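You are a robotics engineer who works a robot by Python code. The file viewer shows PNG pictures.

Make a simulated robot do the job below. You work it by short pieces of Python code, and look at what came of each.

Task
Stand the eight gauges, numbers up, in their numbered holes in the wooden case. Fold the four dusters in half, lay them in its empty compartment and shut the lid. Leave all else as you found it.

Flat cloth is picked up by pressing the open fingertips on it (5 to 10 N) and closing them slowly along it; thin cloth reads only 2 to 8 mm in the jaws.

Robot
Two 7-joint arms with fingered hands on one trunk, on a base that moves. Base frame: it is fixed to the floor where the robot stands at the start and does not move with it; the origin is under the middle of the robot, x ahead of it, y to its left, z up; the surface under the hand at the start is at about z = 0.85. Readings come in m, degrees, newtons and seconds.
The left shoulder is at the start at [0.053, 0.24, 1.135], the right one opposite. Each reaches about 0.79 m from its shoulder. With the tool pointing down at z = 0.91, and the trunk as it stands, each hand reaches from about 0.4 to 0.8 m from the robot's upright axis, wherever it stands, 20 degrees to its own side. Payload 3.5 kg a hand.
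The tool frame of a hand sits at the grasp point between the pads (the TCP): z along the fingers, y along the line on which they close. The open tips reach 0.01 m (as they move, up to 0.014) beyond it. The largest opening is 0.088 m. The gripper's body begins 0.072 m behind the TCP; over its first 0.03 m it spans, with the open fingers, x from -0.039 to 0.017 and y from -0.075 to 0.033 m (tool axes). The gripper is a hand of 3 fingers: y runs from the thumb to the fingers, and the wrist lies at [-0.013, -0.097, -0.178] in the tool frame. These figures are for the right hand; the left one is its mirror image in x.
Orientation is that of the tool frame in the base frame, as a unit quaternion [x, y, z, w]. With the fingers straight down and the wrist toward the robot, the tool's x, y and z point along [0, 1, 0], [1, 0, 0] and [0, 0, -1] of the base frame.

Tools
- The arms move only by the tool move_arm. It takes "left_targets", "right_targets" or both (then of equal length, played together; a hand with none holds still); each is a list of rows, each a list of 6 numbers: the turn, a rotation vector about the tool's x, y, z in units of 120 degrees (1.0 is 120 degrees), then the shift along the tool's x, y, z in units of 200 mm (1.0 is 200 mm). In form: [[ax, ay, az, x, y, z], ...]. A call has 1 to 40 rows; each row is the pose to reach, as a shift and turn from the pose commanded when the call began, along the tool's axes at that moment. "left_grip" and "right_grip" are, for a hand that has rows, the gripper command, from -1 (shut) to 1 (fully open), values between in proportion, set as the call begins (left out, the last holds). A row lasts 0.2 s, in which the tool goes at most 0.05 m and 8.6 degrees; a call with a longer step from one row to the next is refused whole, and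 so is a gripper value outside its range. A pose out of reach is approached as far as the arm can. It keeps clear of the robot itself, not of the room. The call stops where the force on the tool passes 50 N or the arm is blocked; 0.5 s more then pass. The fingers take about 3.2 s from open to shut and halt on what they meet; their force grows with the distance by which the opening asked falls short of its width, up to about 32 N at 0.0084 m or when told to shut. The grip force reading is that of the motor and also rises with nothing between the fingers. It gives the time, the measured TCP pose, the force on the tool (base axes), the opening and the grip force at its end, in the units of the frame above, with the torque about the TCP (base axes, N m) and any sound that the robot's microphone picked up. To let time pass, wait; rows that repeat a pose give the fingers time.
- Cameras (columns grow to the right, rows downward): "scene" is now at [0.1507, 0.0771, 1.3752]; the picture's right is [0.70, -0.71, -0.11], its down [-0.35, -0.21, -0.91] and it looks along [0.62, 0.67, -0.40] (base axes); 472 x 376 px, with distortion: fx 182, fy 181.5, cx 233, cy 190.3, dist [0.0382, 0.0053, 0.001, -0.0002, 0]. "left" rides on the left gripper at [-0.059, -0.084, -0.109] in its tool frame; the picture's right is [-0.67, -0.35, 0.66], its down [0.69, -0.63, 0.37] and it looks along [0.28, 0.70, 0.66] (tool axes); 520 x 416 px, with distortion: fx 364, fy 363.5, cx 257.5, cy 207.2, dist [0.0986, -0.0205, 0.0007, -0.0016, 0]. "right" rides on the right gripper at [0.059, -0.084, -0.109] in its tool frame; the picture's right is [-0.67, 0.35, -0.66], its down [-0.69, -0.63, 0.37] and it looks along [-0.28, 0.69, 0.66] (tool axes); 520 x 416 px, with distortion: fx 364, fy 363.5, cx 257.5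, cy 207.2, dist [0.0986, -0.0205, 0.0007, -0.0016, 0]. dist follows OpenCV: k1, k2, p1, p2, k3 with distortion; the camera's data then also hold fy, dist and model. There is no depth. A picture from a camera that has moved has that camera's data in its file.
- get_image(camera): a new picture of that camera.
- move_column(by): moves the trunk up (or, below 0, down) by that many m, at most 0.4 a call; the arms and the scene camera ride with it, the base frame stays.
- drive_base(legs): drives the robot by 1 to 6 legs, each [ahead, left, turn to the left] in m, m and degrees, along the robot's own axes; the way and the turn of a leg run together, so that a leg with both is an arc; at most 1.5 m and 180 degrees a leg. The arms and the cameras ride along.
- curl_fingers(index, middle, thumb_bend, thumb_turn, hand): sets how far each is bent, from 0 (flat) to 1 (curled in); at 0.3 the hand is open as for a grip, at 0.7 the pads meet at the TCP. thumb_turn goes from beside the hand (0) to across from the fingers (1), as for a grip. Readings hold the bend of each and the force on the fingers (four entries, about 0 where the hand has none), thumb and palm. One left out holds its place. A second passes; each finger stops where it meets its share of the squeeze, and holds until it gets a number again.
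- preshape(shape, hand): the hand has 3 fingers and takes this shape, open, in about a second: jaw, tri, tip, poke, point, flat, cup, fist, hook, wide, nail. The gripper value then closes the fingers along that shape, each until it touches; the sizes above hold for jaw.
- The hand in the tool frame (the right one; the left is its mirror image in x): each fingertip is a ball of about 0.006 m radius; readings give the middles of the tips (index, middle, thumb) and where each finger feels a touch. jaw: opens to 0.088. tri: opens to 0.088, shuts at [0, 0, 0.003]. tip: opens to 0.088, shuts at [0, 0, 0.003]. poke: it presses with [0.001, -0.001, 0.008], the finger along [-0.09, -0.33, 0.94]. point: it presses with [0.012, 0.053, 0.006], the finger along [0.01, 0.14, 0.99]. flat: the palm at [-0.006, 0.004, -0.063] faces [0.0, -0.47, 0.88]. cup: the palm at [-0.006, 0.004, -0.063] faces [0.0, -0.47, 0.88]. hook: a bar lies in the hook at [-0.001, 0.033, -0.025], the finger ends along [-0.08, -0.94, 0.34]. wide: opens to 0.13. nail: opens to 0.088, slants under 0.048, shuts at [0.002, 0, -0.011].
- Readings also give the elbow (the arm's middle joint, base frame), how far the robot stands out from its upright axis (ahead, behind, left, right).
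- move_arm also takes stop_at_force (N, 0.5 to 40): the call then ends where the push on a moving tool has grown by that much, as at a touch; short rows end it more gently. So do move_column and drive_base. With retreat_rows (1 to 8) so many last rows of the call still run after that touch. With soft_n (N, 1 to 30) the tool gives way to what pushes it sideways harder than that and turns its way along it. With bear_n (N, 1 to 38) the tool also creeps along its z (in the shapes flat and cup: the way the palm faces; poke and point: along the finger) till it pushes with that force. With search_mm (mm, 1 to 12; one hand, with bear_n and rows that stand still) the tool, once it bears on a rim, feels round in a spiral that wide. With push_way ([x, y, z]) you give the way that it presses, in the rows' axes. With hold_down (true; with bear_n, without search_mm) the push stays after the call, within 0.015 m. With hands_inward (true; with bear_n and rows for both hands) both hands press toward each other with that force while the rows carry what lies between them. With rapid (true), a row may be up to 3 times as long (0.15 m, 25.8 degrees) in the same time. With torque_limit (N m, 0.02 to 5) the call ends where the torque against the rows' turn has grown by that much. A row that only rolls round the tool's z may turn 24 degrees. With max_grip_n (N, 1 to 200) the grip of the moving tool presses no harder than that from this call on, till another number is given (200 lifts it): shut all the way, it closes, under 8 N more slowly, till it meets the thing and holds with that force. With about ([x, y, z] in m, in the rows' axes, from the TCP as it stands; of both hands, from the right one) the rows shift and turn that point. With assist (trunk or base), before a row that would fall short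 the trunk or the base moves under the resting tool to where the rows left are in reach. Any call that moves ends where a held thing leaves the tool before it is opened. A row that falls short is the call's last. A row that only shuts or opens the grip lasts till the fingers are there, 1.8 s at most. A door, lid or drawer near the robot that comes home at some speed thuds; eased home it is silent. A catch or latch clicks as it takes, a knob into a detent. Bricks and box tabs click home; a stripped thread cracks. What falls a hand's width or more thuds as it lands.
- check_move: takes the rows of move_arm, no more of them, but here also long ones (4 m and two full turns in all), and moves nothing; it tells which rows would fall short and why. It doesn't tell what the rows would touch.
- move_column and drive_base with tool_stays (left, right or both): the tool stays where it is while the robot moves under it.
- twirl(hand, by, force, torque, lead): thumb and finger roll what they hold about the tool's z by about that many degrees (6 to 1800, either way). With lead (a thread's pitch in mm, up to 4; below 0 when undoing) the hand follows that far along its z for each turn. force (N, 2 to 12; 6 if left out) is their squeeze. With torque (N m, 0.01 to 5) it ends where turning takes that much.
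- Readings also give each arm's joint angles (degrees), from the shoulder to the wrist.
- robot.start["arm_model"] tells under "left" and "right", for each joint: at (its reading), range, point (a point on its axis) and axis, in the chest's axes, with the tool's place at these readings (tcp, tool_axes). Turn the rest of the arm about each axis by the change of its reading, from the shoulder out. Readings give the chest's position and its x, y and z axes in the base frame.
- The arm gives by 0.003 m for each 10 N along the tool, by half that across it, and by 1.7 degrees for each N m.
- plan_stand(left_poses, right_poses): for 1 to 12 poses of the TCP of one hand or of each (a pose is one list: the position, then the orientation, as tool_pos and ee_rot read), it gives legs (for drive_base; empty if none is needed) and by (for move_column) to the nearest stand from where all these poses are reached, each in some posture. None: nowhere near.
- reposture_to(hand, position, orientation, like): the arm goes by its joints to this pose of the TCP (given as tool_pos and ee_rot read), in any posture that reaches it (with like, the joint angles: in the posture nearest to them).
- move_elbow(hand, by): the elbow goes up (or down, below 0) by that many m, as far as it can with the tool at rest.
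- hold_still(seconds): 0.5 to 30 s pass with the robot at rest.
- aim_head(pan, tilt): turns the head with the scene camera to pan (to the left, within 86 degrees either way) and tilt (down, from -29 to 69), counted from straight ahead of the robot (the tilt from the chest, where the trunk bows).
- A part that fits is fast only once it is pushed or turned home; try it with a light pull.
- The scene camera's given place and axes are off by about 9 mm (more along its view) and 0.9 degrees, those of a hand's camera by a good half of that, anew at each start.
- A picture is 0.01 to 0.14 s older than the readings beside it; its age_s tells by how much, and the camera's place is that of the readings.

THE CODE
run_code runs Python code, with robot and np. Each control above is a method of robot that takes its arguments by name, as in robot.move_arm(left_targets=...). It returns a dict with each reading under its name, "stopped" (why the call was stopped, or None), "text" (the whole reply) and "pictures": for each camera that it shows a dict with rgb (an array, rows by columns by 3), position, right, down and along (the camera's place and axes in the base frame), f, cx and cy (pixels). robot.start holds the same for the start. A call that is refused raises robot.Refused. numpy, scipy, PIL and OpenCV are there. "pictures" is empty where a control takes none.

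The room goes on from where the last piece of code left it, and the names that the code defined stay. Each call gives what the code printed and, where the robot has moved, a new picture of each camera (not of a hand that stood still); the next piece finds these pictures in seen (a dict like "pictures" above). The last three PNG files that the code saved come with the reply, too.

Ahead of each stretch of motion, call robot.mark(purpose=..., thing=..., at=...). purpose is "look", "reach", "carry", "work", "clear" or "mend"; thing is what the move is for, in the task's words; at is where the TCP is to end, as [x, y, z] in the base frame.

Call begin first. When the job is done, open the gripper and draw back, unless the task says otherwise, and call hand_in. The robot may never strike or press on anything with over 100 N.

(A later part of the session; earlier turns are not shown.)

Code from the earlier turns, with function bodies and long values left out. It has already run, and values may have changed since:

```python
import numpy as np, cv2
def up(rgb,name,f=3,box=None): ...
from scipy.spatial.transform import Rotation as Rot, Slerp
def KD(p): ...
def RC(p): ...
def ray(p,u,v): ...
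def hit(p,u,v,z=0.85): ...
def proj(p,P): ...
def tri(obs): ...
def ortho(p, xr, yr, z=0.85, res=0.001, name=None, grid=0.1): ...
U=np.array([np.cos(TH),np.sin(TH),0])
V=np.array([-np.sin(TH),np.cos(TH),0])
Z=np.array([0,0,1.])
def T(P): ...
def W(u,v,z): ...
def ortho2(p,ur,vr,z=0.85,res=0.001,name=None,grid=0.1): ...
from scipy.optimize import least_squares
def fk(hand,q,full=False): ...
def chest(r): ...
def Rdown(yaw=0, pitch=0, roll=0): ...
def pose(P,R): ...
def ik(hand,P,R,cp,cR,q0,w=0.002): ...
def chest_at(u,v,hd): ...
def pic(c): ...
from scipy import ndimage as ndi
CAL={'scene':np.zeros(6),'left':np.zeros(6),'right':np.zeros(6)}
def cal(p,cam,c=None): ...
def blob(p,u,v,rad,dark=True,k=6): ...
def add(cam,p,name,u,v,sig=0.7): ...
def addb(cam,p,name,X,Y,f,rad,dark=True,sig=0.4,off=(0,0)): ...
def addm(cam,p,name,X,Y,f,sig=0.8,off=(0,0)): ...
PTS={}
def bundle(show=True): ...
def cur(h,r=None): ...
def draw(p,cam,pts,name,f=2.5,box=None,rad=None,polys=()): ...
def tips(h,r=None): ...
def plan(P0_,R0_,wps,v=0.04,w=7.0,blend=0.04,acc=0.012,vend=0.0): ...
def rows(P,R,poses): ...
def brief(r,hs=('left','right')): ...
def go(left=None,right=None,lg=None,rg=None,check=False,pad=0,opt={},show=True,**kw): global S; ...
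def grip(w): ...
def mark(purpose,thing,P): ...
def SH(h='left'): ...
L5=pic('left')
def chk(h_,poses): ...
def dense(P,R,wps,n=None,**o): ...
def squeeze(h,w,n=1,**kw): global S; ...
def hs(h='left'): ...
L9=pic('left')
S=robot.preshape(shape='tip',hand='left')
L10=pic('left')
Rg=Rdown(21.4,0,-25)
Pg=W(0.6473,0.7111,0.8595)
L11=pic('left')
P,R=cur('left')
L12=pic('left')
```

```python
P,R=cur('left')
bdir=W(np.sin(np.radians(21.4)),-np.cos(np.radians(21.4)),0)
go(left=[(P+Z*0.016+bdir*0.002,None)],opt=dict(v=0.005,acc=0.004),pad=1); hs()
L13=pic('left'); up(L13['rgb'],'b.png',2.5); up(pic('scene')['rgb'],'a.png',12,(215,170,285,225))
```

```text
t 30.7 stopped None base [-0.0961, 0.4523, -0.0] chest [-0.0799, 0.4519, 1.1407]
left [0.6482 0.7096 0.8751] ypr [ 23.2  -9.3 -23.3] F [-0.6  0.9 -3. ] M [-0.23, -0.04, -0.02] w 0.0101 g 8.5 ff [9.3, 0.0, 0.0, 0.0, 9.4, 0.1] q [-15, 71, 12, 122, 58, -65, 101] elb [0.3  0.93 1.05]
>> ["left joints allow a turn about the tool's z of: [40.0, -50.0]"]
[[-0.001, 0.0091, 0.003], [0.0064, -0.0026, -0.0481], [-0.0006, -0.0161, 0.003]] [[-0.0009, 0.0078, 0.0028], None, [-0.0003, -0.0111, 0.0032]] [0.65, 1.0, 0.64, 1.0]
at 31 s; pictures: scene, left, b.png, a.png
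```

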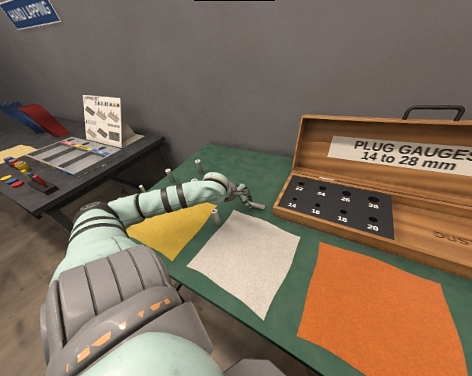

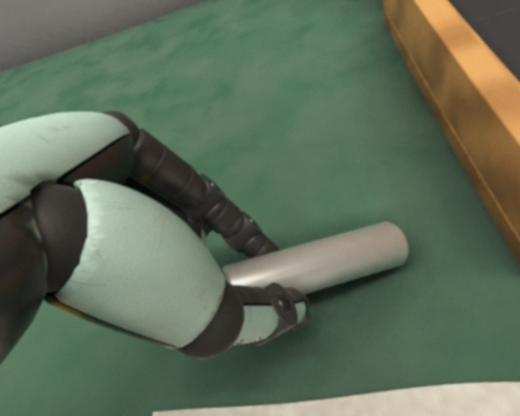

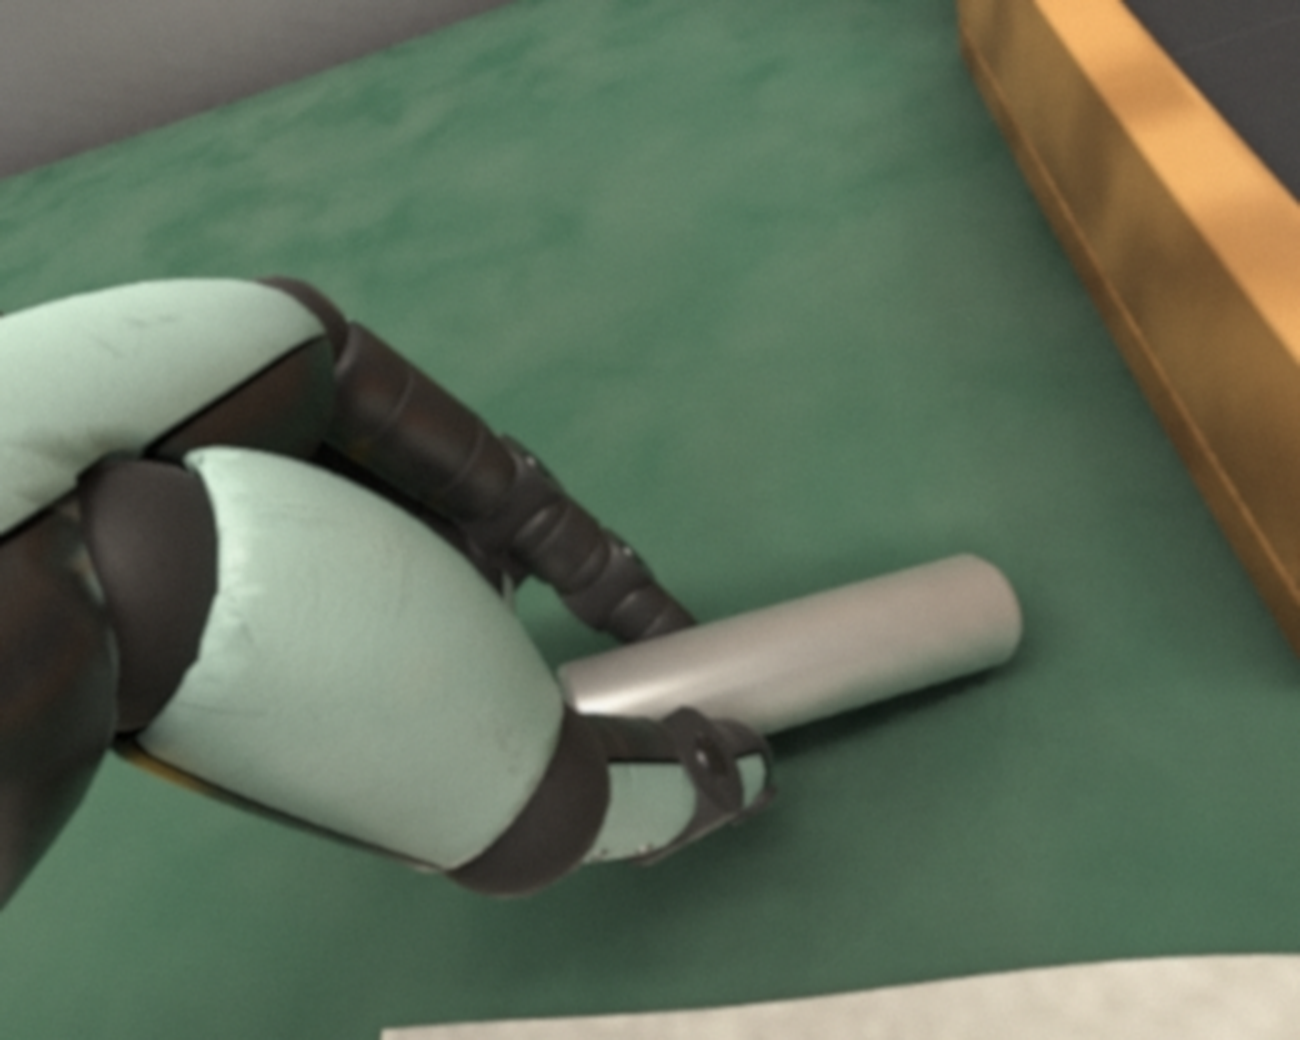

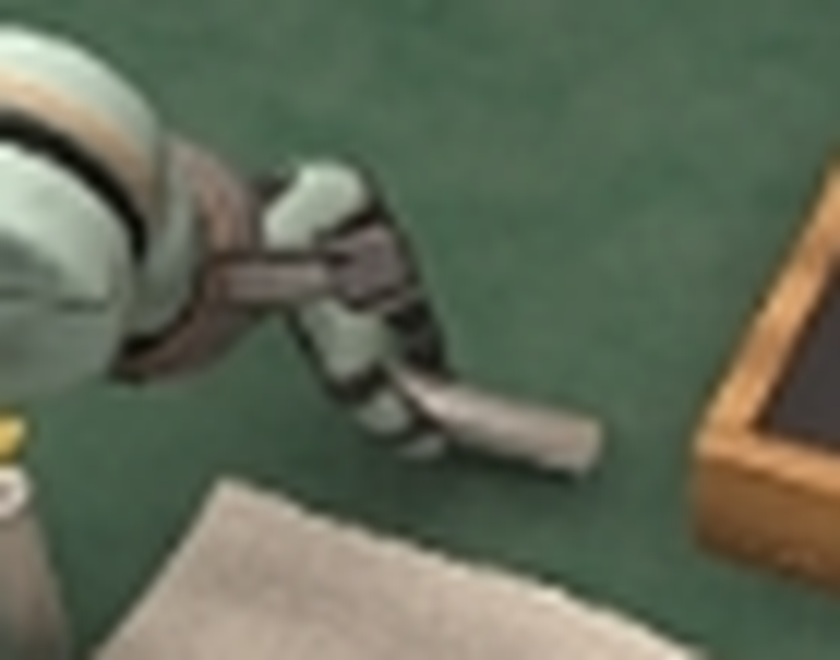

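```python
P,R=cur('left')
tp=np.array([-0.0008,-0.0025,0.003]); G0=P+R@tp
Lg=0.054; rg_=0.008
def arc(th): th=np.radians(th); return Lg*(np.cos(th)*-bdir+np.sin(th)*Z)+rg_*(np.sin(th)*bdir+np.cos(th)*Z)
B=G0-arc(17.3); print(T(B))
ps=[]
for t in np.linspace(0,1,14)[1:]:
    e=t*t*(3-2*t)*.5+t*.5
    Rk=Rdown(21.4,0,-25*(1-e)); ps.append((B+arc(17.3+72.7*e)-Rk@tp,Rk))
print(T(ps[-1][0]))
S=robot.move_arm(left_targets=rows(P,R,ps+ps[-1:])); brief(S,['left']); hs()
L14=pic('left'); up(L14['rgb'],'b.png',2.5); up(pic('scene')['rgb'],'a.png',12,(225,160,295,225))
```

```text
[0.66457887 0.66104114 0.84902095]
[0.66953363 0.65524973 0.90602095]
t 33.9 stopped None base [-0.0961, 0.4523, -0.0] chest [-0.0791, 0.4518, 1.1407]
left [0.6696 0.6547 0.9064] ypr [21.5  0.1 -0.1] F [-0.3  0.4 -1.6] M [-0.2, 0.21, 0.37] w 0.0104 g 8.4 ff [9.0, 0.0, 0.0, 0.0, 8.8, 0.0] q [28, 76, -21, 120, 77, -111, 120] elb [0.42 0.88 1.07]
>> ["left joints allow a turn about the tool's z of: [170.0, -30.0]"]
[[0.0001, 0.0095, 0.0031], [0.0064, -0.0026, -0.0481], [-0.0022, -0.0151, 0.0033]] [[-0.0011, 0.0074, 0.0024], None, [-0.0016, -0.0111, 0.0025]] [0.66, 1.0, 0.64, 1.0]
at 34 s; pictures: scene, left, b.png, a.png
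```

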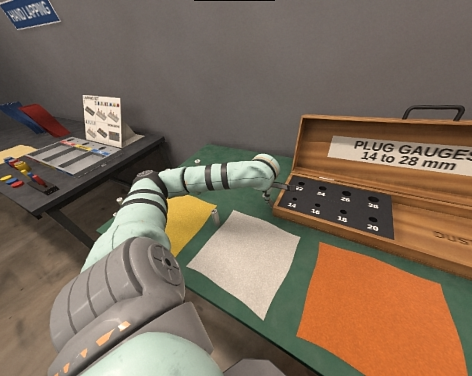

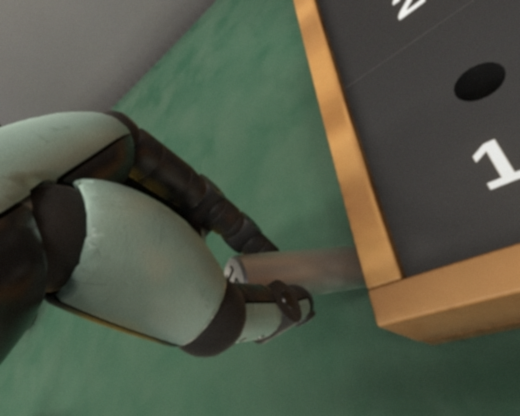

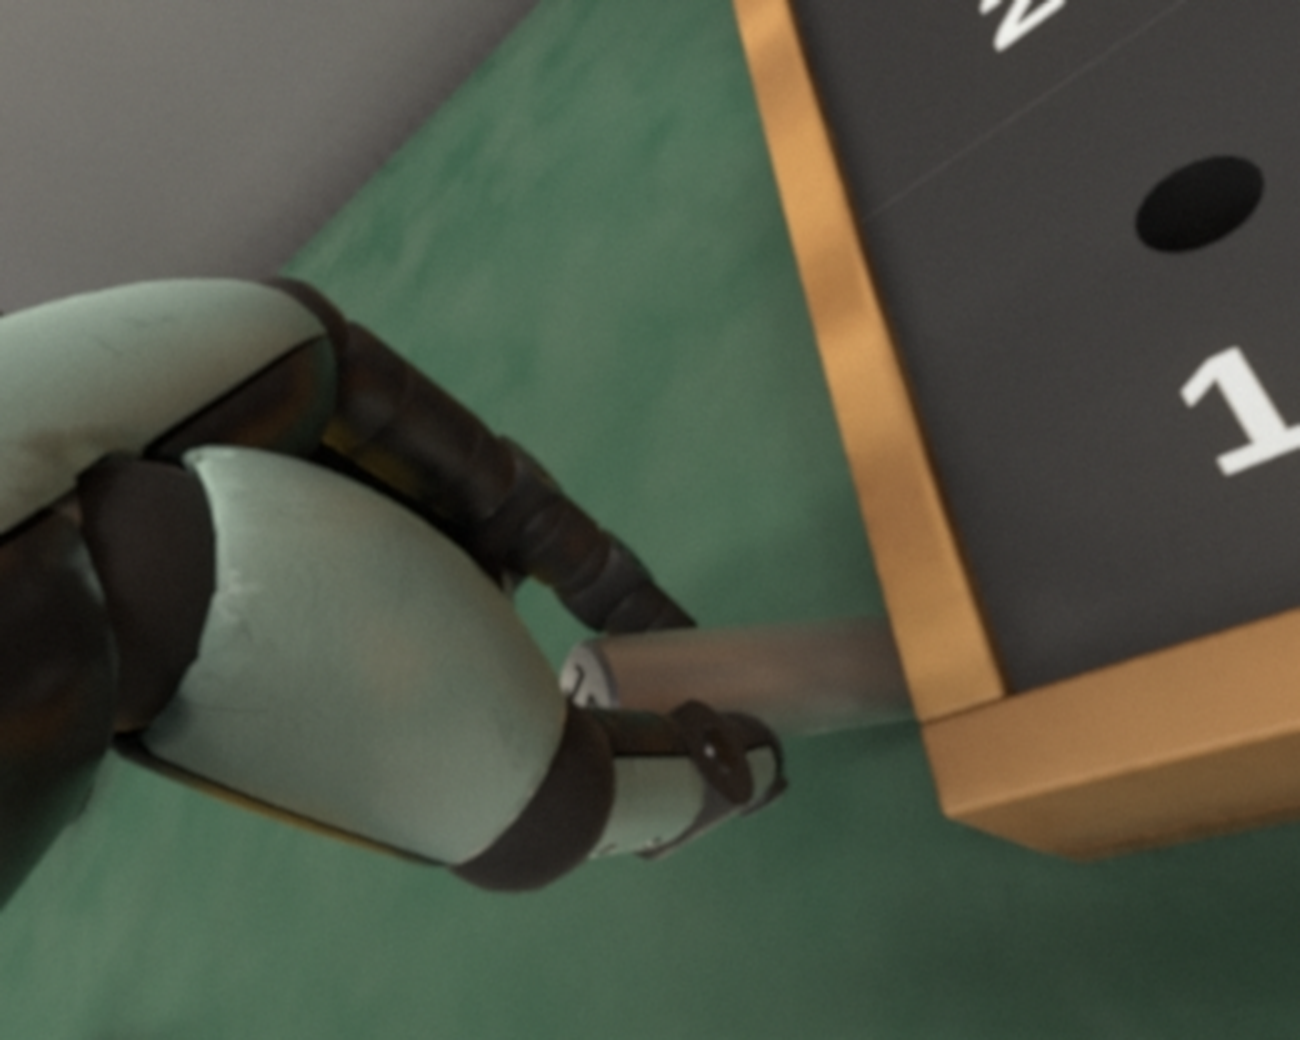

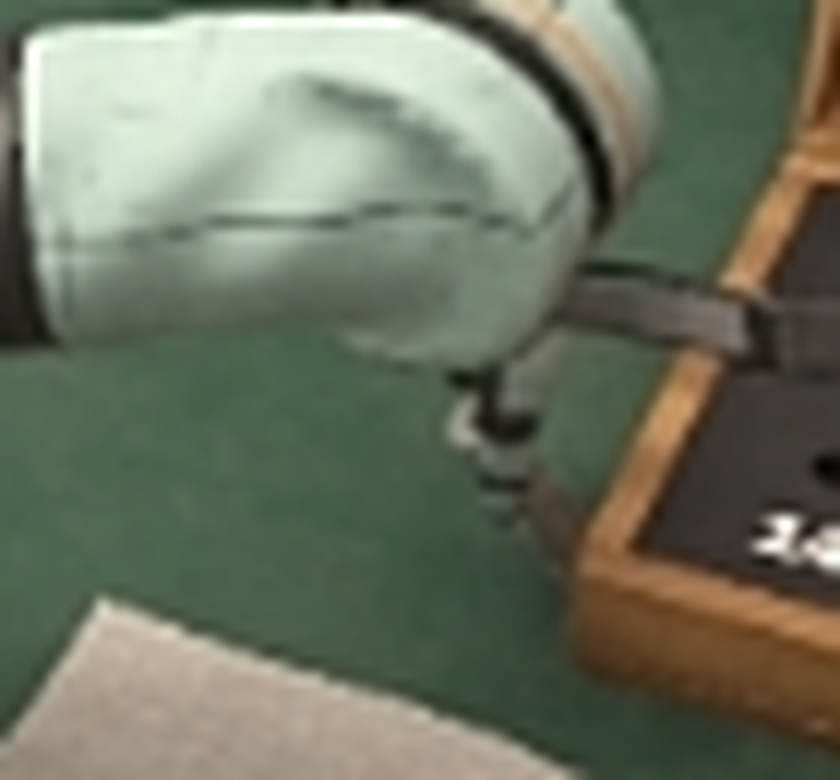

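```python
def cyl_outline(q,Pt,ax,r,L=0.07):
    # Pt top centre, ax unit top->bottom (world)
    e1=np.cross(ax,Pt-q['position']); e1/=np.linalg.norm(e1); e2=np.cross(e1,ax)
    D=np.linalg.norm(np.cross(Pt-q['position'],ax)); k=r/D
    if e2@(q['position']-Pt)<0: e2=-e2
    n1=e1*np.sqrt(1-k*k)+e2*k; n2=-e1*np.sqrt(1-k*k)+e2*k
    t=np.linspace(0,L,30)[:,None]; a=np.linspace(0,2*np.pi,60)[:,None]; c=np.cos(a)*e1+np.sin(a)*e2
    return [Pt+t*ax+r*n1,Pt+t*ax+r*n2,Pt+(r-0.0012)*c,Pt+ax*(L-0.0012)+r*c]
def sd_cyl(q,uv,Pt,ax,r,L=0.07,ch=0.0012):
    # least signed distance between the pixel's ray and the cylinder
    d=ray(q,*uv); o=q['position']; t0=(Pt+ax*L/2-o)@d; t=t0+np.linspace(-0.05,0.05,801)
    X=o+t[:,None]*d-Pt; s_=X@ax; rho=np.linalg.norm(X-s_[:,None]*ax,axis=1)
    a=rho-r; b=np.abs(s_-L/2)-L/2
    return np.maximum(np.maximum(a,b),(a+b+ch)/np.sqrt(2)).min()
def fitcyl(p,r,edge,top=None,dep=0.016,h='left',g0=None,name='a.png',box=(200,210,400,350),sdep=0.003):
    q=cal(p,h); P,R=cur(h); tc=np.array([t for t in S[h+'_fingertips']])
    if g0 is None: g0=(tc[0]+tc[2])/2
    def un(x):
        ax=np.array([np.tan(x[2]),np.tan(x[3]),1]); ax/=np.linalg.norm(ax)
        return np.array([x[0],x[1],g0[2]])-ax*x[4],ax
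    def f(x):
        t,ax=un(x); Pt=P+R@t; A=R@ax
        res=[sd_cyl(q,e,Pt,A,r)/0.0003 for e in edge]
        if top is not None: res+=list((proj(q,Pt)[0]-top)/1.5)
        return np.array(res+[(x[0]-g0[0])/0.001,(x[1]-g0[1])/0.0007,(x[4]-dep)/sdep,x[3]/0.1])
    o=least_squares(f,[g0[0],g0[1],0,0,dep],x_scale=[.001,.001,.02,.02,.001],diff_step=None,loss='soft_l1')
    t,ax=un(o.x); print('grip pt',np.round(o.x[:2]*1000,1),'lean x,y',np.round(np.degrees(o.x[2:4]),1),'below top',round(o.x[4]*1000,1),'res',np.round(o.fun,1))
    print('bottom',np.round(T(P+R@(t+ax*0.07)),4),'world lean',np.round(np.degrees(T(R@ax)[:2]),1))
    draw(p,h,[],name,6,box,polys=cyl_outline(q,P+R@t,R@ax,r))
    return t,ax
E=lambda l,f=2.5:[(X/f-.5,Y/f-.5) for X,Y in l]
t_,ax_=fitcyl(L14,0.009,E([(620,635),(700,628),(800,620),(880,617),(800,735),(910,719)]),top=E([(586,685)])[0])
```

```text
grip pt [-1.4 -1.4] lean x,y [-24.6   4.4] below top 18.1 res [-0.7 -0.1  0.6 -0.7 -0.3 -0.3  0.2  4.3 -0.3  1.9  0.7  0.8]
bottom [0.68   0.6341 0.8562] world lean [ 12.4 -20.8]
at 34 s; pictures: a.png
```

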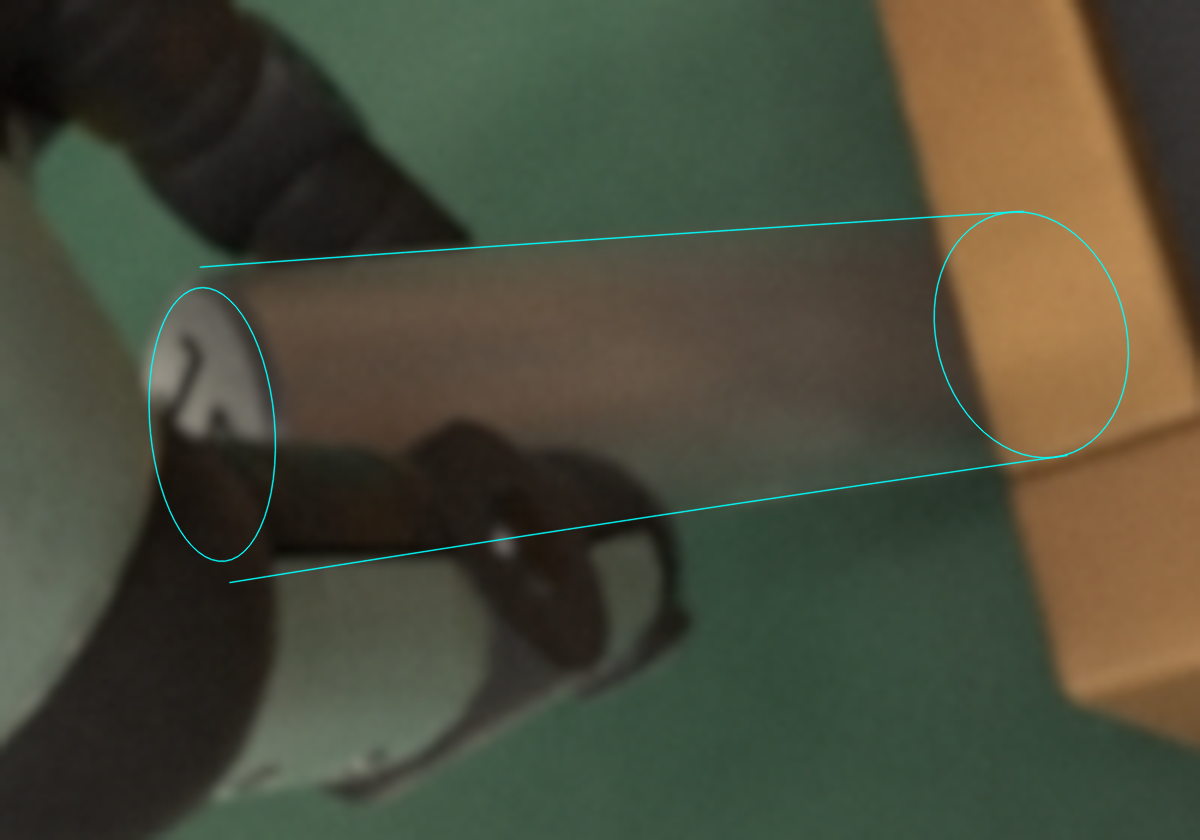

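```python
P,R=cur('left')
go(left=[(P+Z*0.012+V*0.006,Rdown(12,0,12)),(P+Z*0.06+V*0.006,Rdown(-5,0,26))],opt=dict(v=0.015,w=5,acc=0.006),pad=1); hs()
L15=pic('left'); up(L15['rgb'],'b.png',2.5); up(pic('scene')['rgb'],'a.png',12,(225,150,305,225))
```

```text
t 36.3 stopped None base [-0.0961, 0.4523, -0.0] chest [-0.0791, 0.4516, 1.1407]
left [0.67   0.6608 0.9666] ypr [-2.8  9.7 24.2] F [-1.5  0.7 -2. ] M [0.06, -0.3, -0.18] w 0.0096 g 8.7 ff [9.7, 0.0, 0.0, 0.0, 9.6, 0.0] q [40, 80, -27, 122, 84, -123, 94] elb [0.45 0.86 1.1 ]
>> ["left joints allow a turn about the tool's z of: [130.0, -40.0]"]
[[0.0001, 0.0095, 0.0031], [0.0064, -0.0026, -0.0481], [-0.0022, -0.0151, 0.0033]] [[-0.0012, 0.0063, 0.0032], None, [-0.001, -0.0105, 0.0022]] [0.65, 1.0, 0.66, 1.0]
at 36 s; pictures: scene, left, b.png, a.png
```

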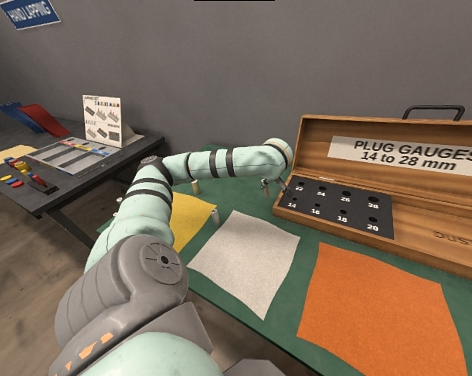

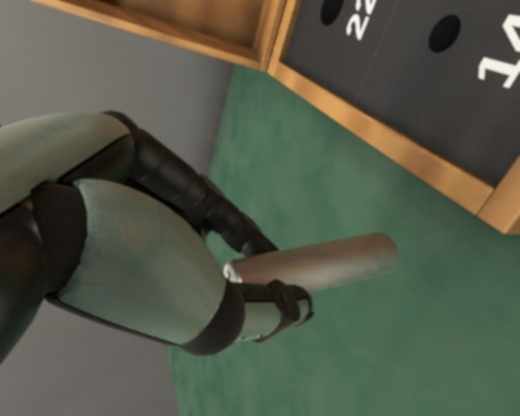

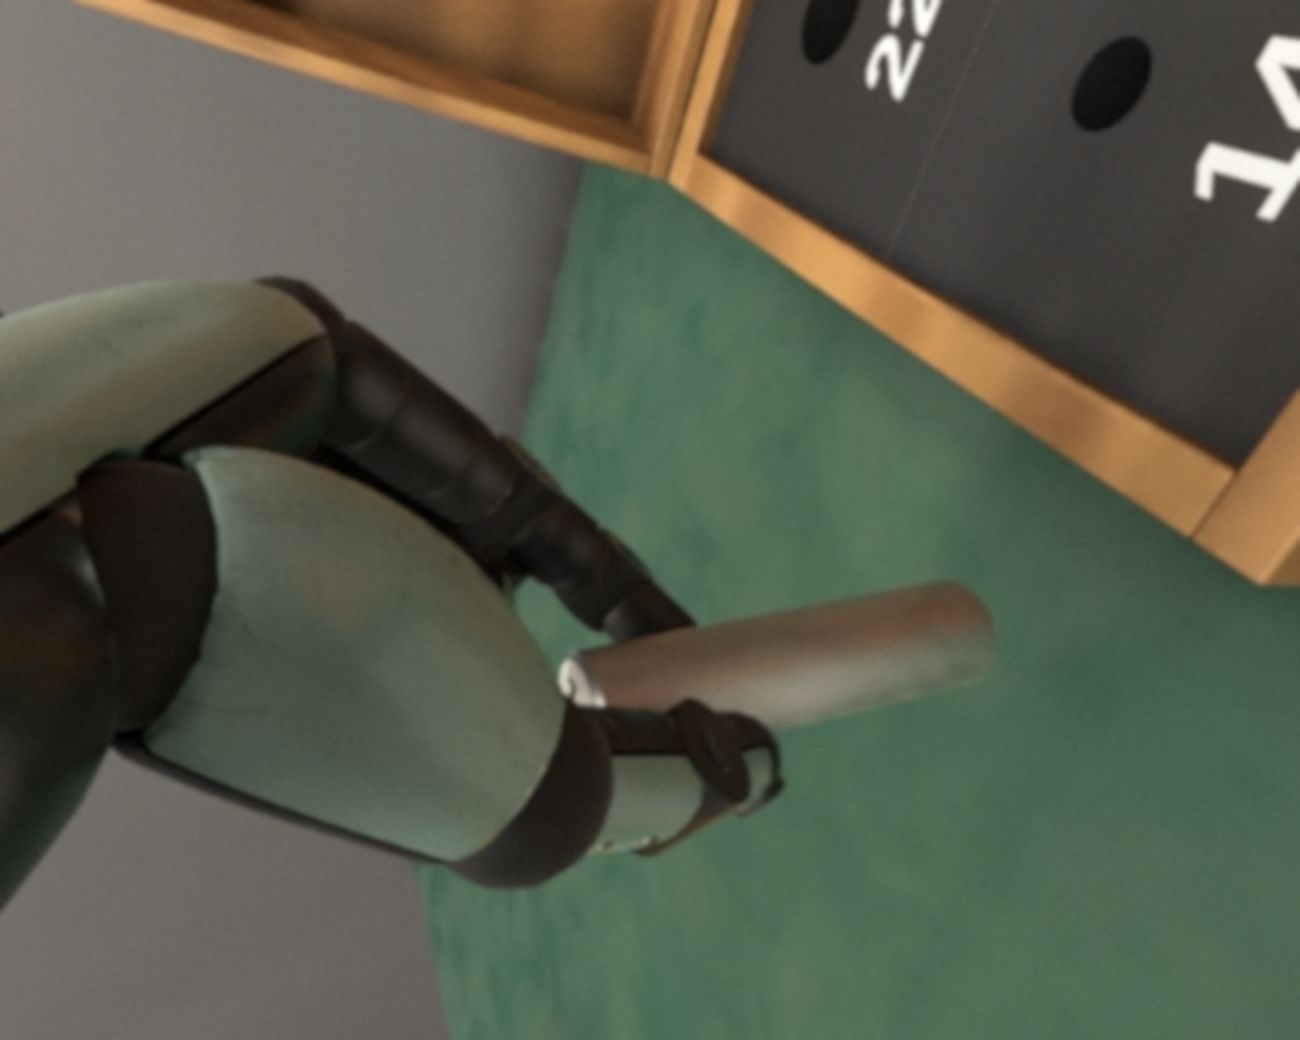

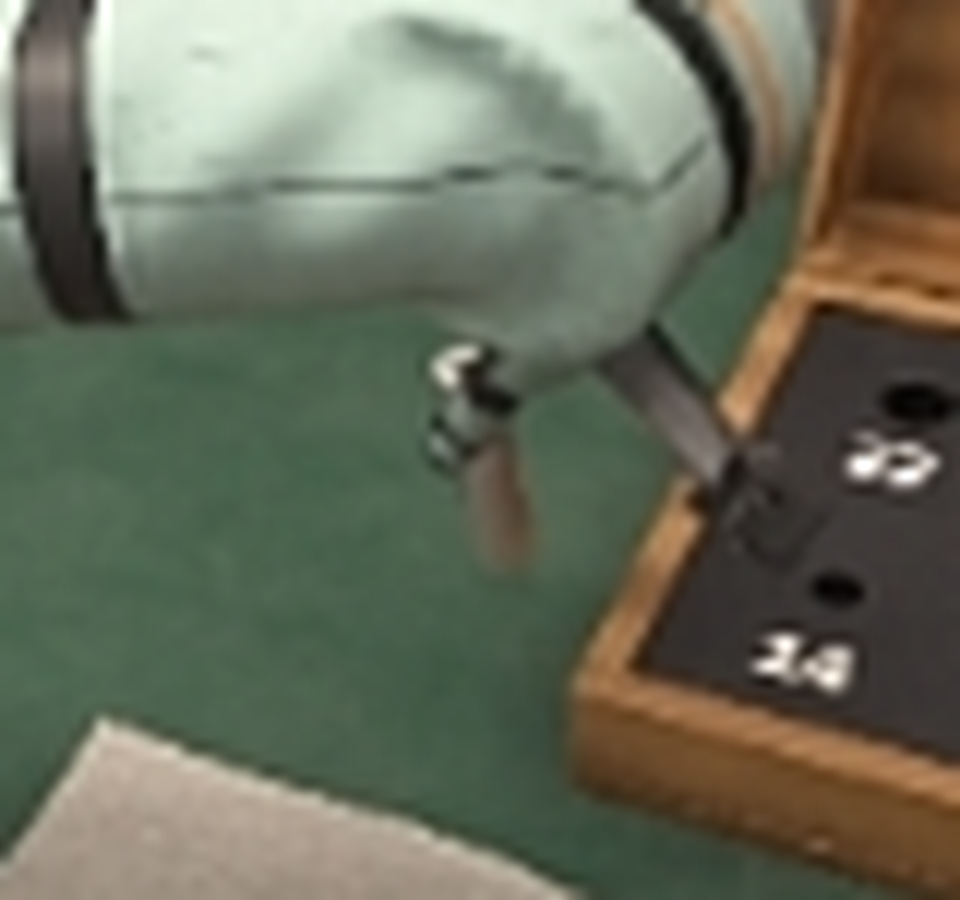

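```python
up(L15['rgb'],'b.png',6,(210,200,410,330))
t_,ax_=fitcyl(L15,0.009,E([(600,648),(700,626),(800,605),(900,587),(950,582),(985,603),(996,640),(985,676),(900,701),(800,726)]),top=None,dep=0.018,box=(210,200,410,330))
P,R=cur('left'); P6=pic('scene'); q=cal(P6,'scene')
draw(P6,'scene',[],'c.png',20,(245,165,290,210),polys=cyl_outline(q,P+R@t_,R@ax_,0.009))
```

```text
grip pt [-2.4 -2.2] lean x,y [-31.    6.9] below top 15.5 res [-0.4  0.1  1.3  1.1 -0.6  0.2 -0.6  0.5  0.4 -0.2 -1.4  0.8 -0.8  1.2]
bottom [0.6727 0.655  0.9086] world lean [ 5.3 -5.5]
at 36 s; pictures: b.png, a.png, c.png
```

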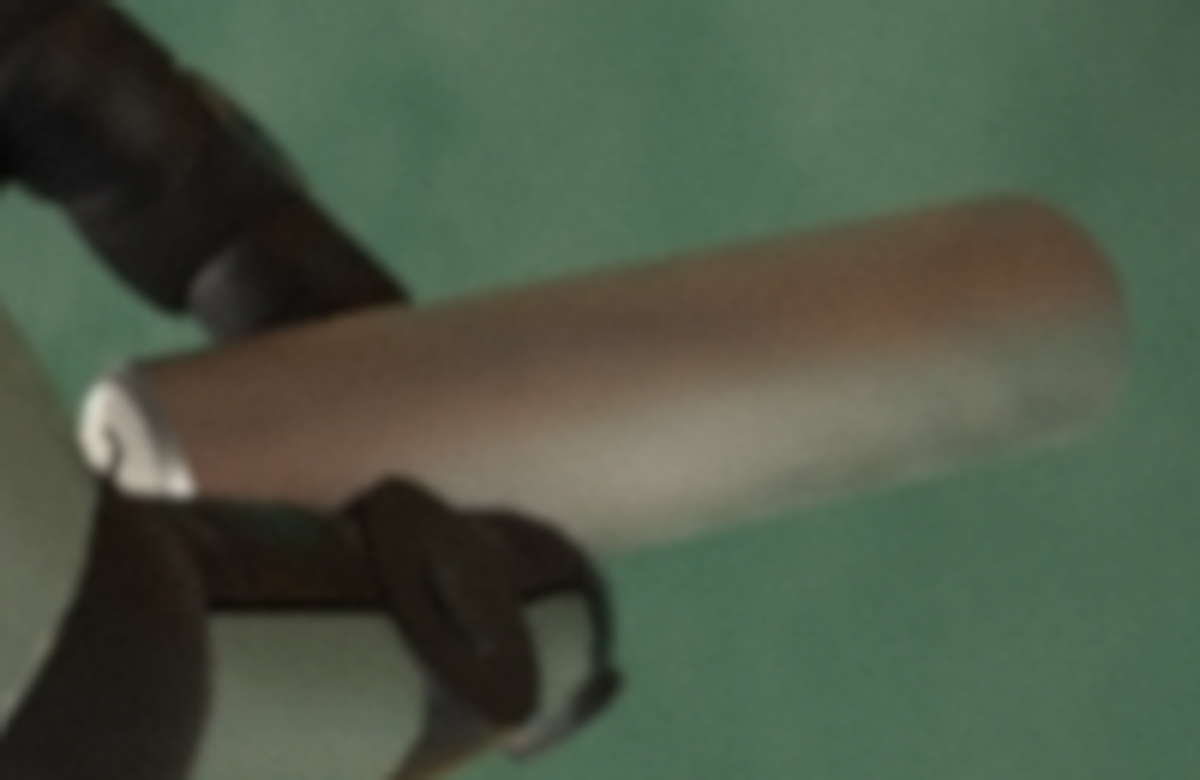

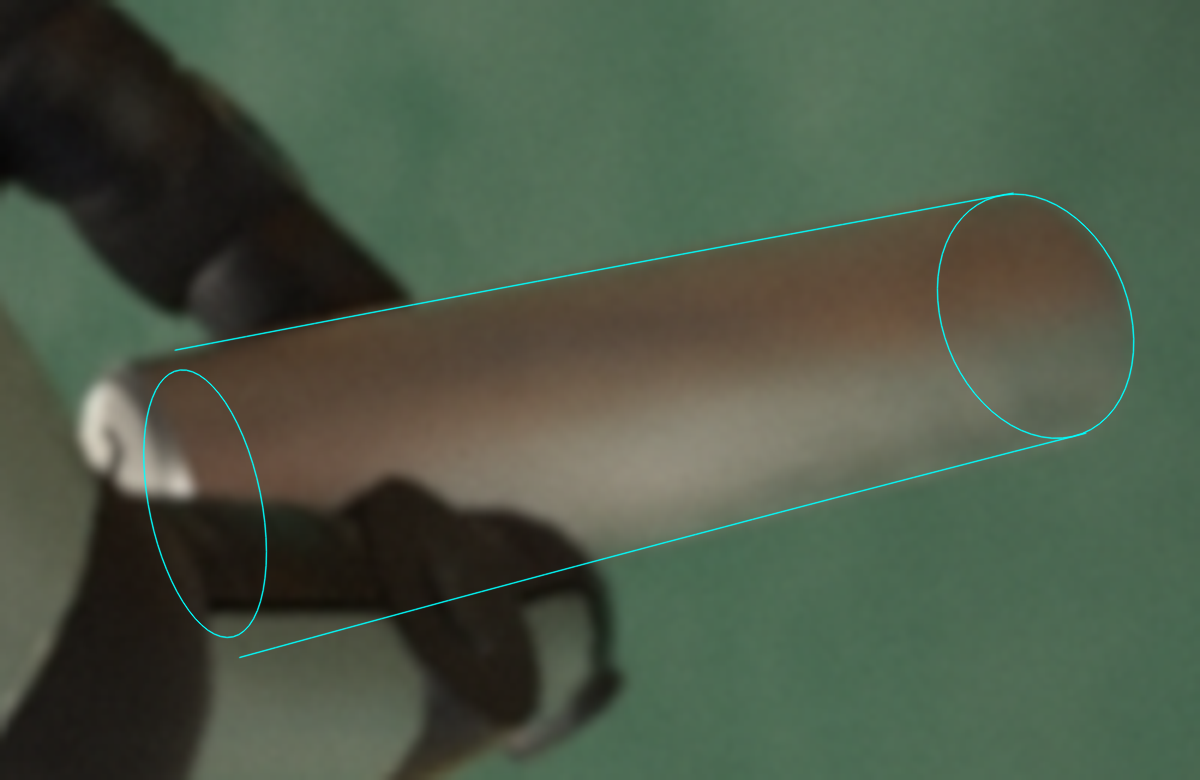

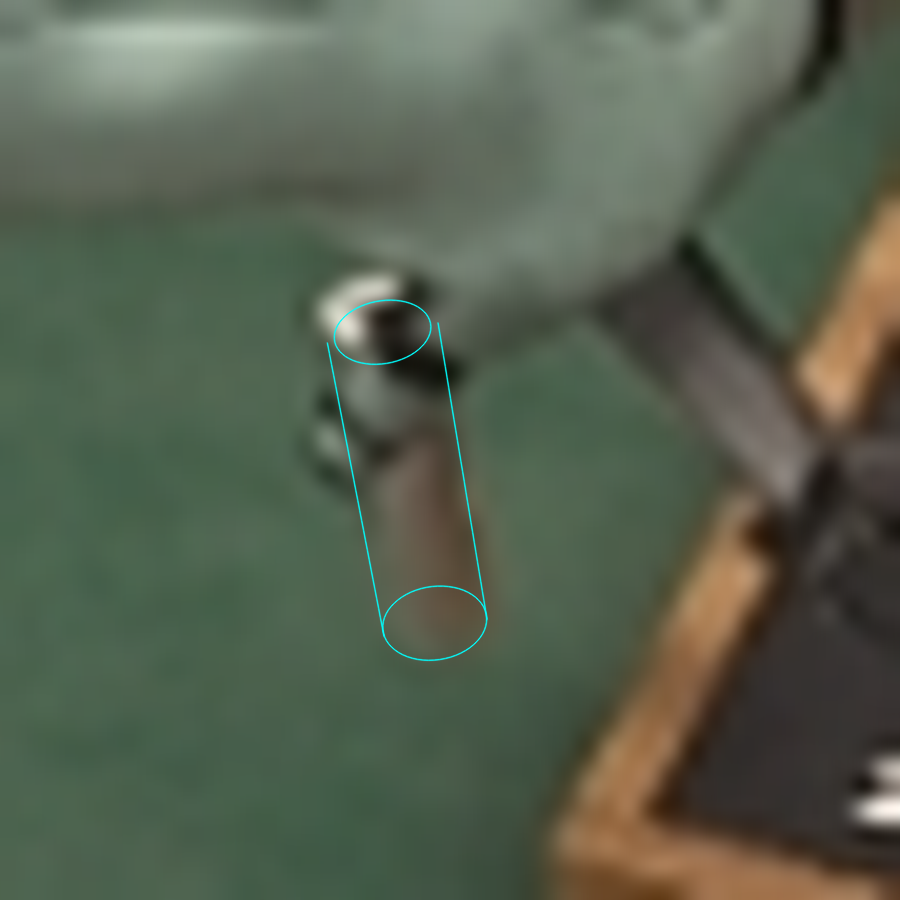

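```python
C=lambda l,box,f=6:[(X/f-.5+box[0],Y/f-.5+box[1]) for X,Y in l]
bx=(210,200,410,330)
t_,ax_=fitcyl(L15,0.009,C([(80,430),(104,381),(160,359),(420,302),(600,264),(800,225),(1000,194),(1085,225),(1128,320),(1115,400),(1040,442),(800,508),(620,552)],bx),top=C([(140,490)],bx)[0],dep=0.018,box=bx)
draw(P6,'scene',[],'c.png',20,(245,165,290,210),polys=cyl_outline(q,P+R@t_,R@ax_,0.009))
```

```text
grip pt [-1.8 -1.8] lean x,y [-35.3   3.8] below top 18.9 res [ 1.1 -0.  -0.8  0.   0.4  0.3 -1.5  0.3  0.1 -0.3 -0.6  0.4 -0.1 -1.   3.1 -0.8  1.4  0.3  0.7]
bottom [0.67   0.6522 0.9125] world lean [ 2.1 -9.5]
at 36 s; pictures: a.png, c.png
```

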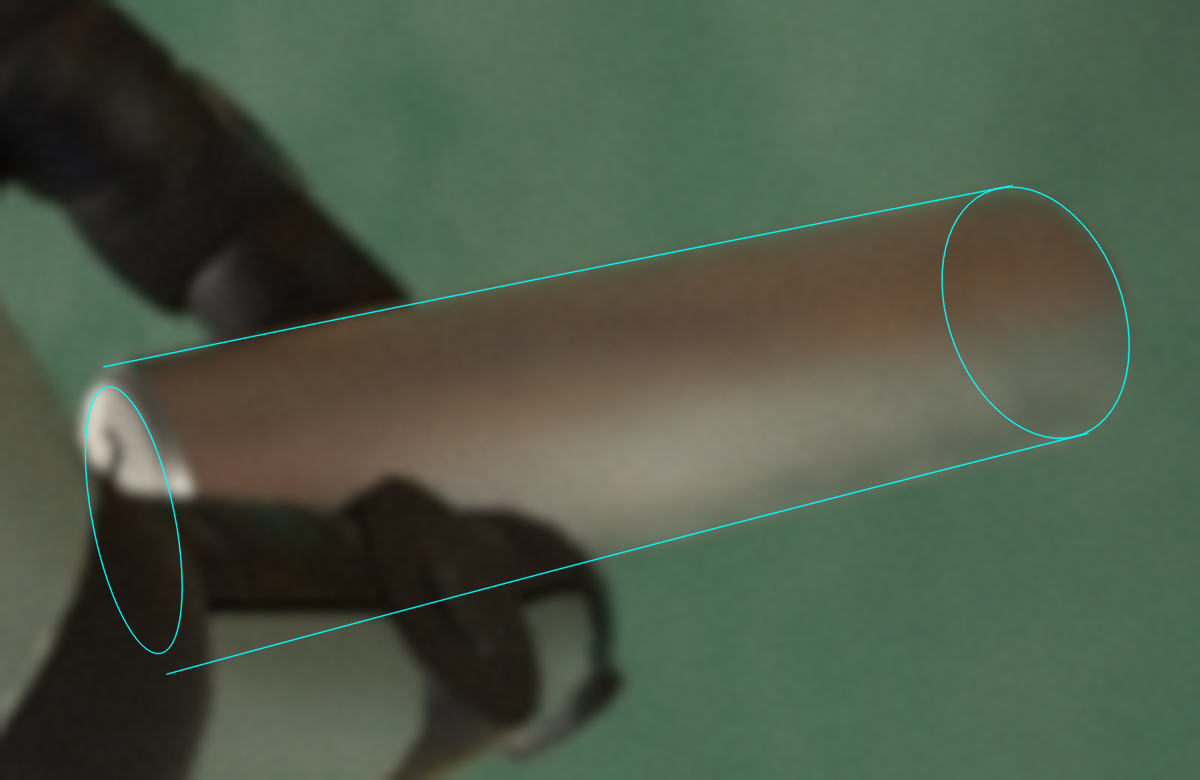

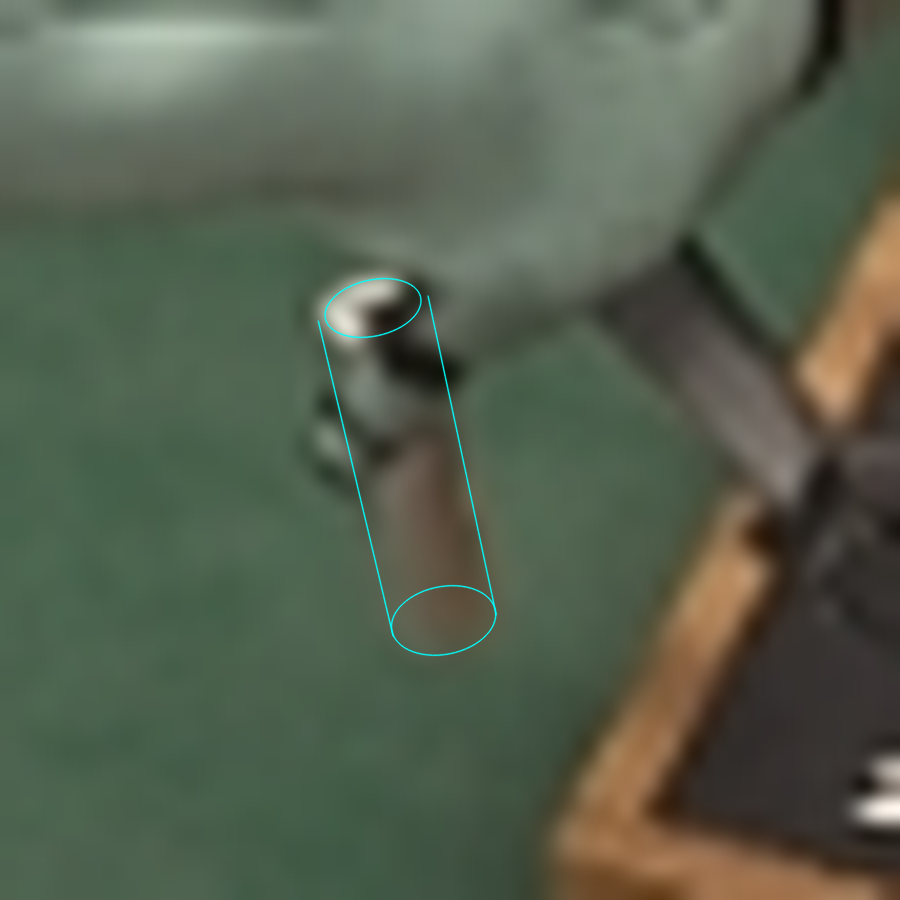

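```python
def plumbR(yaw,ax):
    ax=np.array(ax,float); ax/=np.linalg.norm(ax); c=np.cross(ax,[0,0,1.]); n=np.linalg.norm(c)
    return Rdown(yaw)@(Rot.from_rotvec(c/n*np.arctan2(n,ax[2])).as_matrix() if n>1e-9 else np.eye(3))
axr=np.array([np.tan(np.radians(-39)),np.tan(np.radians(4.3)),1]); axr/=np.linalg.norm(axr)
gp=t_+ax_*0.0189; bot=gp+axr*0.0511
Rf=plumbR(-45,axr); Hh=PTS['h18']
P,R=cur('left')
mark('carry','gauge 18',Hh-Z*0.029-Rf@bot)
go(left=[(Hh+Z*0.026-Rf@bot,Rf),(Hh+Z*0.012-Rf@bot,None,0.01)],opt=dict(v=0.025,w=5,acc=0.007),pad=2); hs()
L16=pic('left'); up(L16['rgb'],'b.png',6,bx); P7=pic('scene'); up(P7['rgb'],'c.png',14,(310,165,380,235))
```

```text
t 40.2 stopped None base [-0.0961, 0.4523, -0.0] chest [-0.0784, 0.4507, 1.1407]
left [0.7182 0.4186 0.9563] ypr [-39.5  16.8  35.9] F [ 0.5 -0.2 -0.1] M [0.19, -0.16, -0.01] w 0.0096 g 8.7 ff [9.8, 0.0, 0.0, 0.0, 9.7, 0.0] q [66, 45, -47, 102, 61, -114, 56] elb [0.53 0.68 1.05]
>> ["left joints allow a turn about the tool's z of: [130.0, -130.0]"]
[[0.0001, 0.0095, 0.0031], [0.0064, -0.0026, -0.0481], [-0.0017, -0.0152, 0.0031]] [[-0.001, 0.0066, 0.003], None, [-0.0006, -0.011, 0.0027]] [0.65, 1.0, 0.66, 1.0]
at 40 s; pictures: scene, left, b.png, c.png
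```

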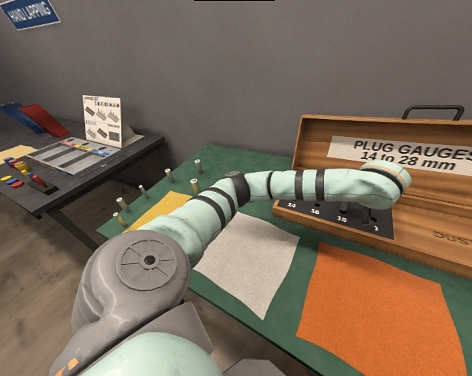

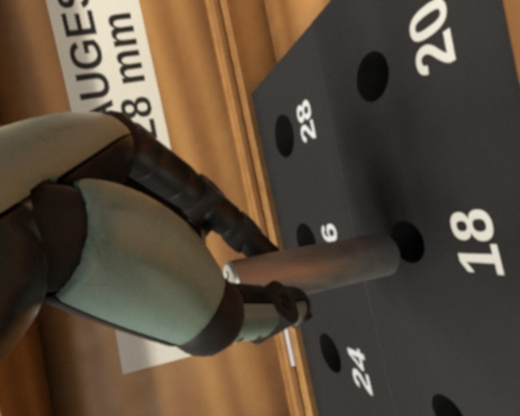

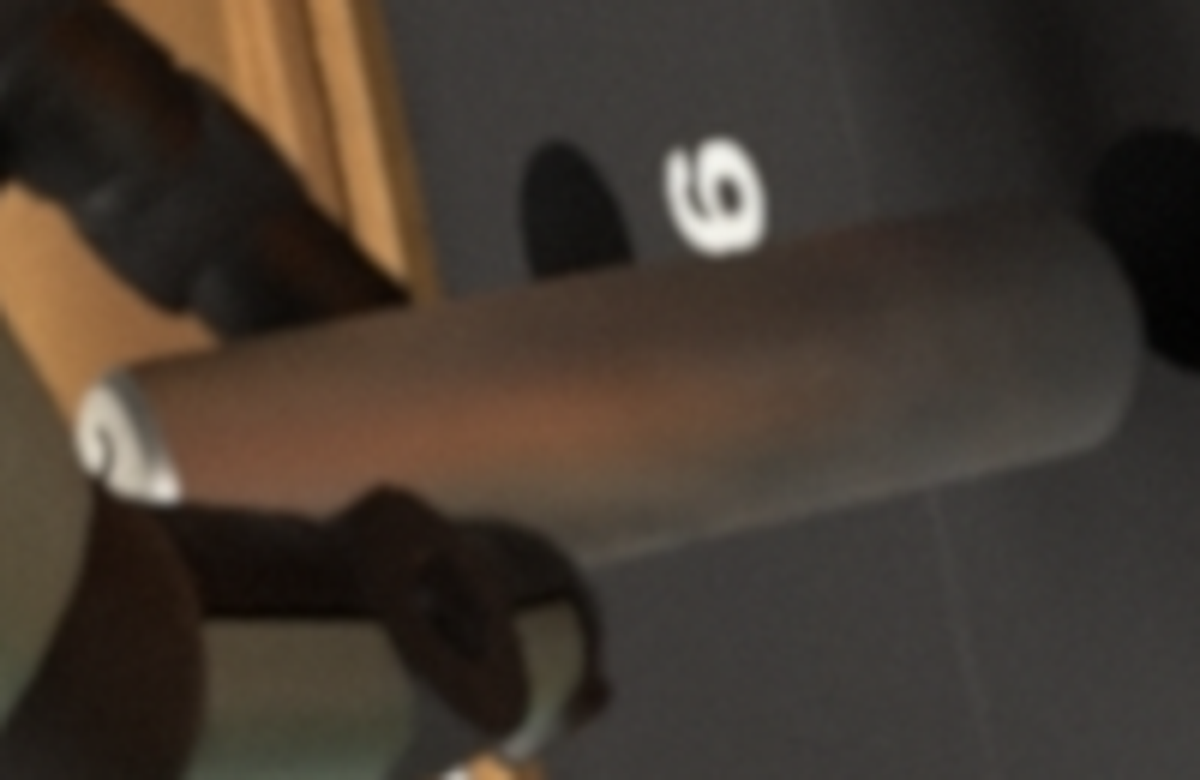

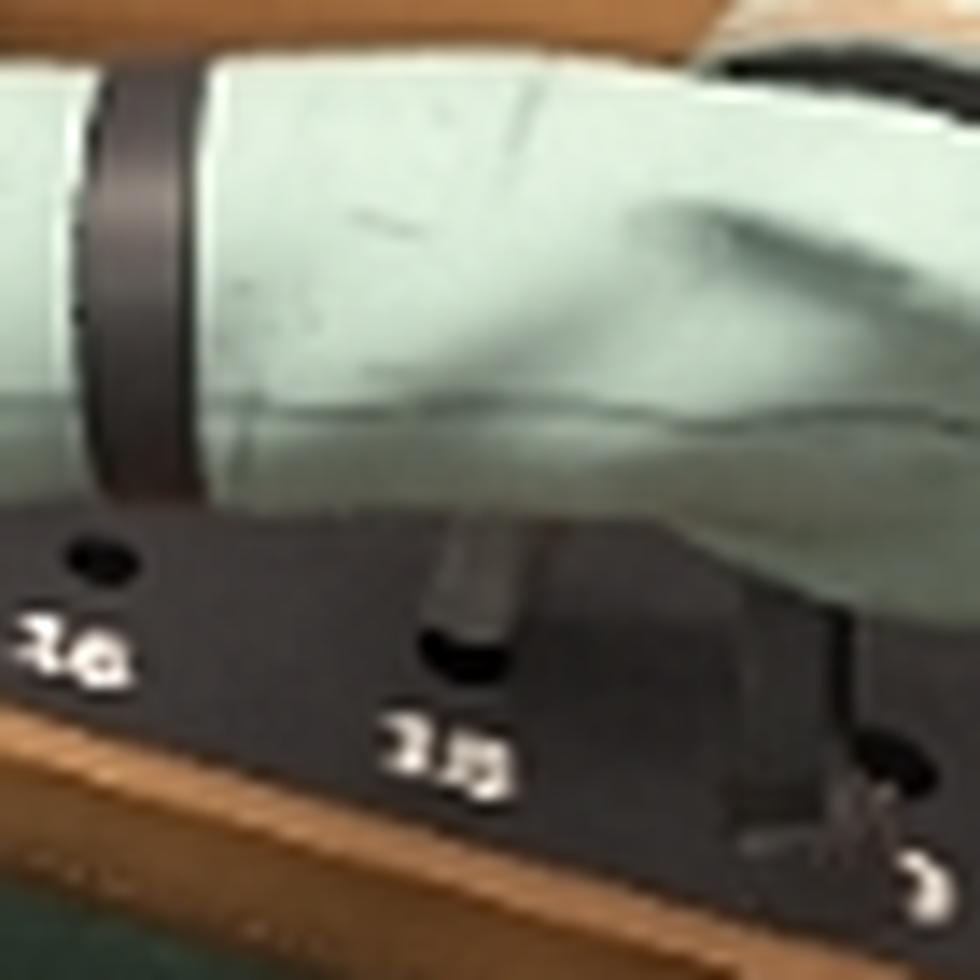

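```python
for n,X,Y in[(20,372.5,76),(28,284,136),(24,331,352)]: addb('left',L16,'h%d'%n,X,Y,1,34 if n==20 else 28,off=(.5,.5))
for n,X,Y in[(14,1111,83)]: addb('left',L15,'h%d'%n,X,Y,2.5,30)
addb('left',L14,'h14',1199,204,2.5,38)
bundle(False); print(CAL['left'])
t_,ax_=fitcyl(L16,0.009,C([(76,435),(102,381),(160,361),(425,304),(600,266),(800,233),(1100,235),(1141,330),(1128,405),(1060,453),(800,512),(620,555)],bx),top=None,dep=0.019,sdep=0.001,box=bx)
P,R=cur('left')
def circ(c,r): a=np.linspace(0,2*np.pi,50)[:,None]; return c+r*(np.cos(a)*U+np.sin(a)*V)
draw(L16,'left',[],'b.png',12,(360,205,440,285),polys=[circ(PTS['h18'],0.009),circ(PTS['h18'],0.010)]+cyl_outline(cal(L16,'left'),P+R@t_,R@ax_,0.009))
print(T(PTS['h18']))
# hole sizes
for p_,n,u_,v_,rad in[(L14,14,479,81,38),(L15,14,444,33,30),(L16,20,372.5,76,34),(L5,16,416,174,28),(L5,18,480,64,28),(L5,24,312,146,28)]:
    q=cal(p_,'left'); c=T(PTS['h%d'%n]); im=ortho2(q,(c[0]-.02,c[0]+.02),(c[1]-.02,c[1]+.02),z=c[2],res=0.0001,grid=0)[...,1].astype(float)
    im=cv2.GaussianBlur(im,(0,0),3); m=im<(np.median(im[:20])+np.median(im[180:220,180:220]))/2; lab,_=ndi.label(m); m=lab==lab[200,200]
    print(n,round(2*np.sqrt(m.sum()/np.pi)*.1,2),np.round((200-np.array(ndi.center_of_mass(m)))*.1,2))
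```

```text
[-0.00040416  0.00348813  0.01032756 -0.00307139  0.00499203  0.00105368]
grip pt [-1.7 -1.9] lean x,y [-37.2   1.8] below top 19.2 res [ 0.6 -0.6 -0.3  0.4  1.1 -0.3  0.1  0.2 -0.3  0.9 -0.2 -0.6 -0.9  1.4  0.2  0.3]
bottom [0.7173 0.4227 0.9021] world lean [0.1 2.5]
[0.71762373 0.42101877 0.88957017]
14 14.56 [0.09 0.33]
14 14.7 [0.31 0.33]
20 20.27 [0.51 0.04]
16 16.28 [ 0.27 -0.01]
18 18.33 [ 0.41 -0.03]
24 24.1 [0.37 0.02]
at 40 s; pictures: a.png, b.png
```

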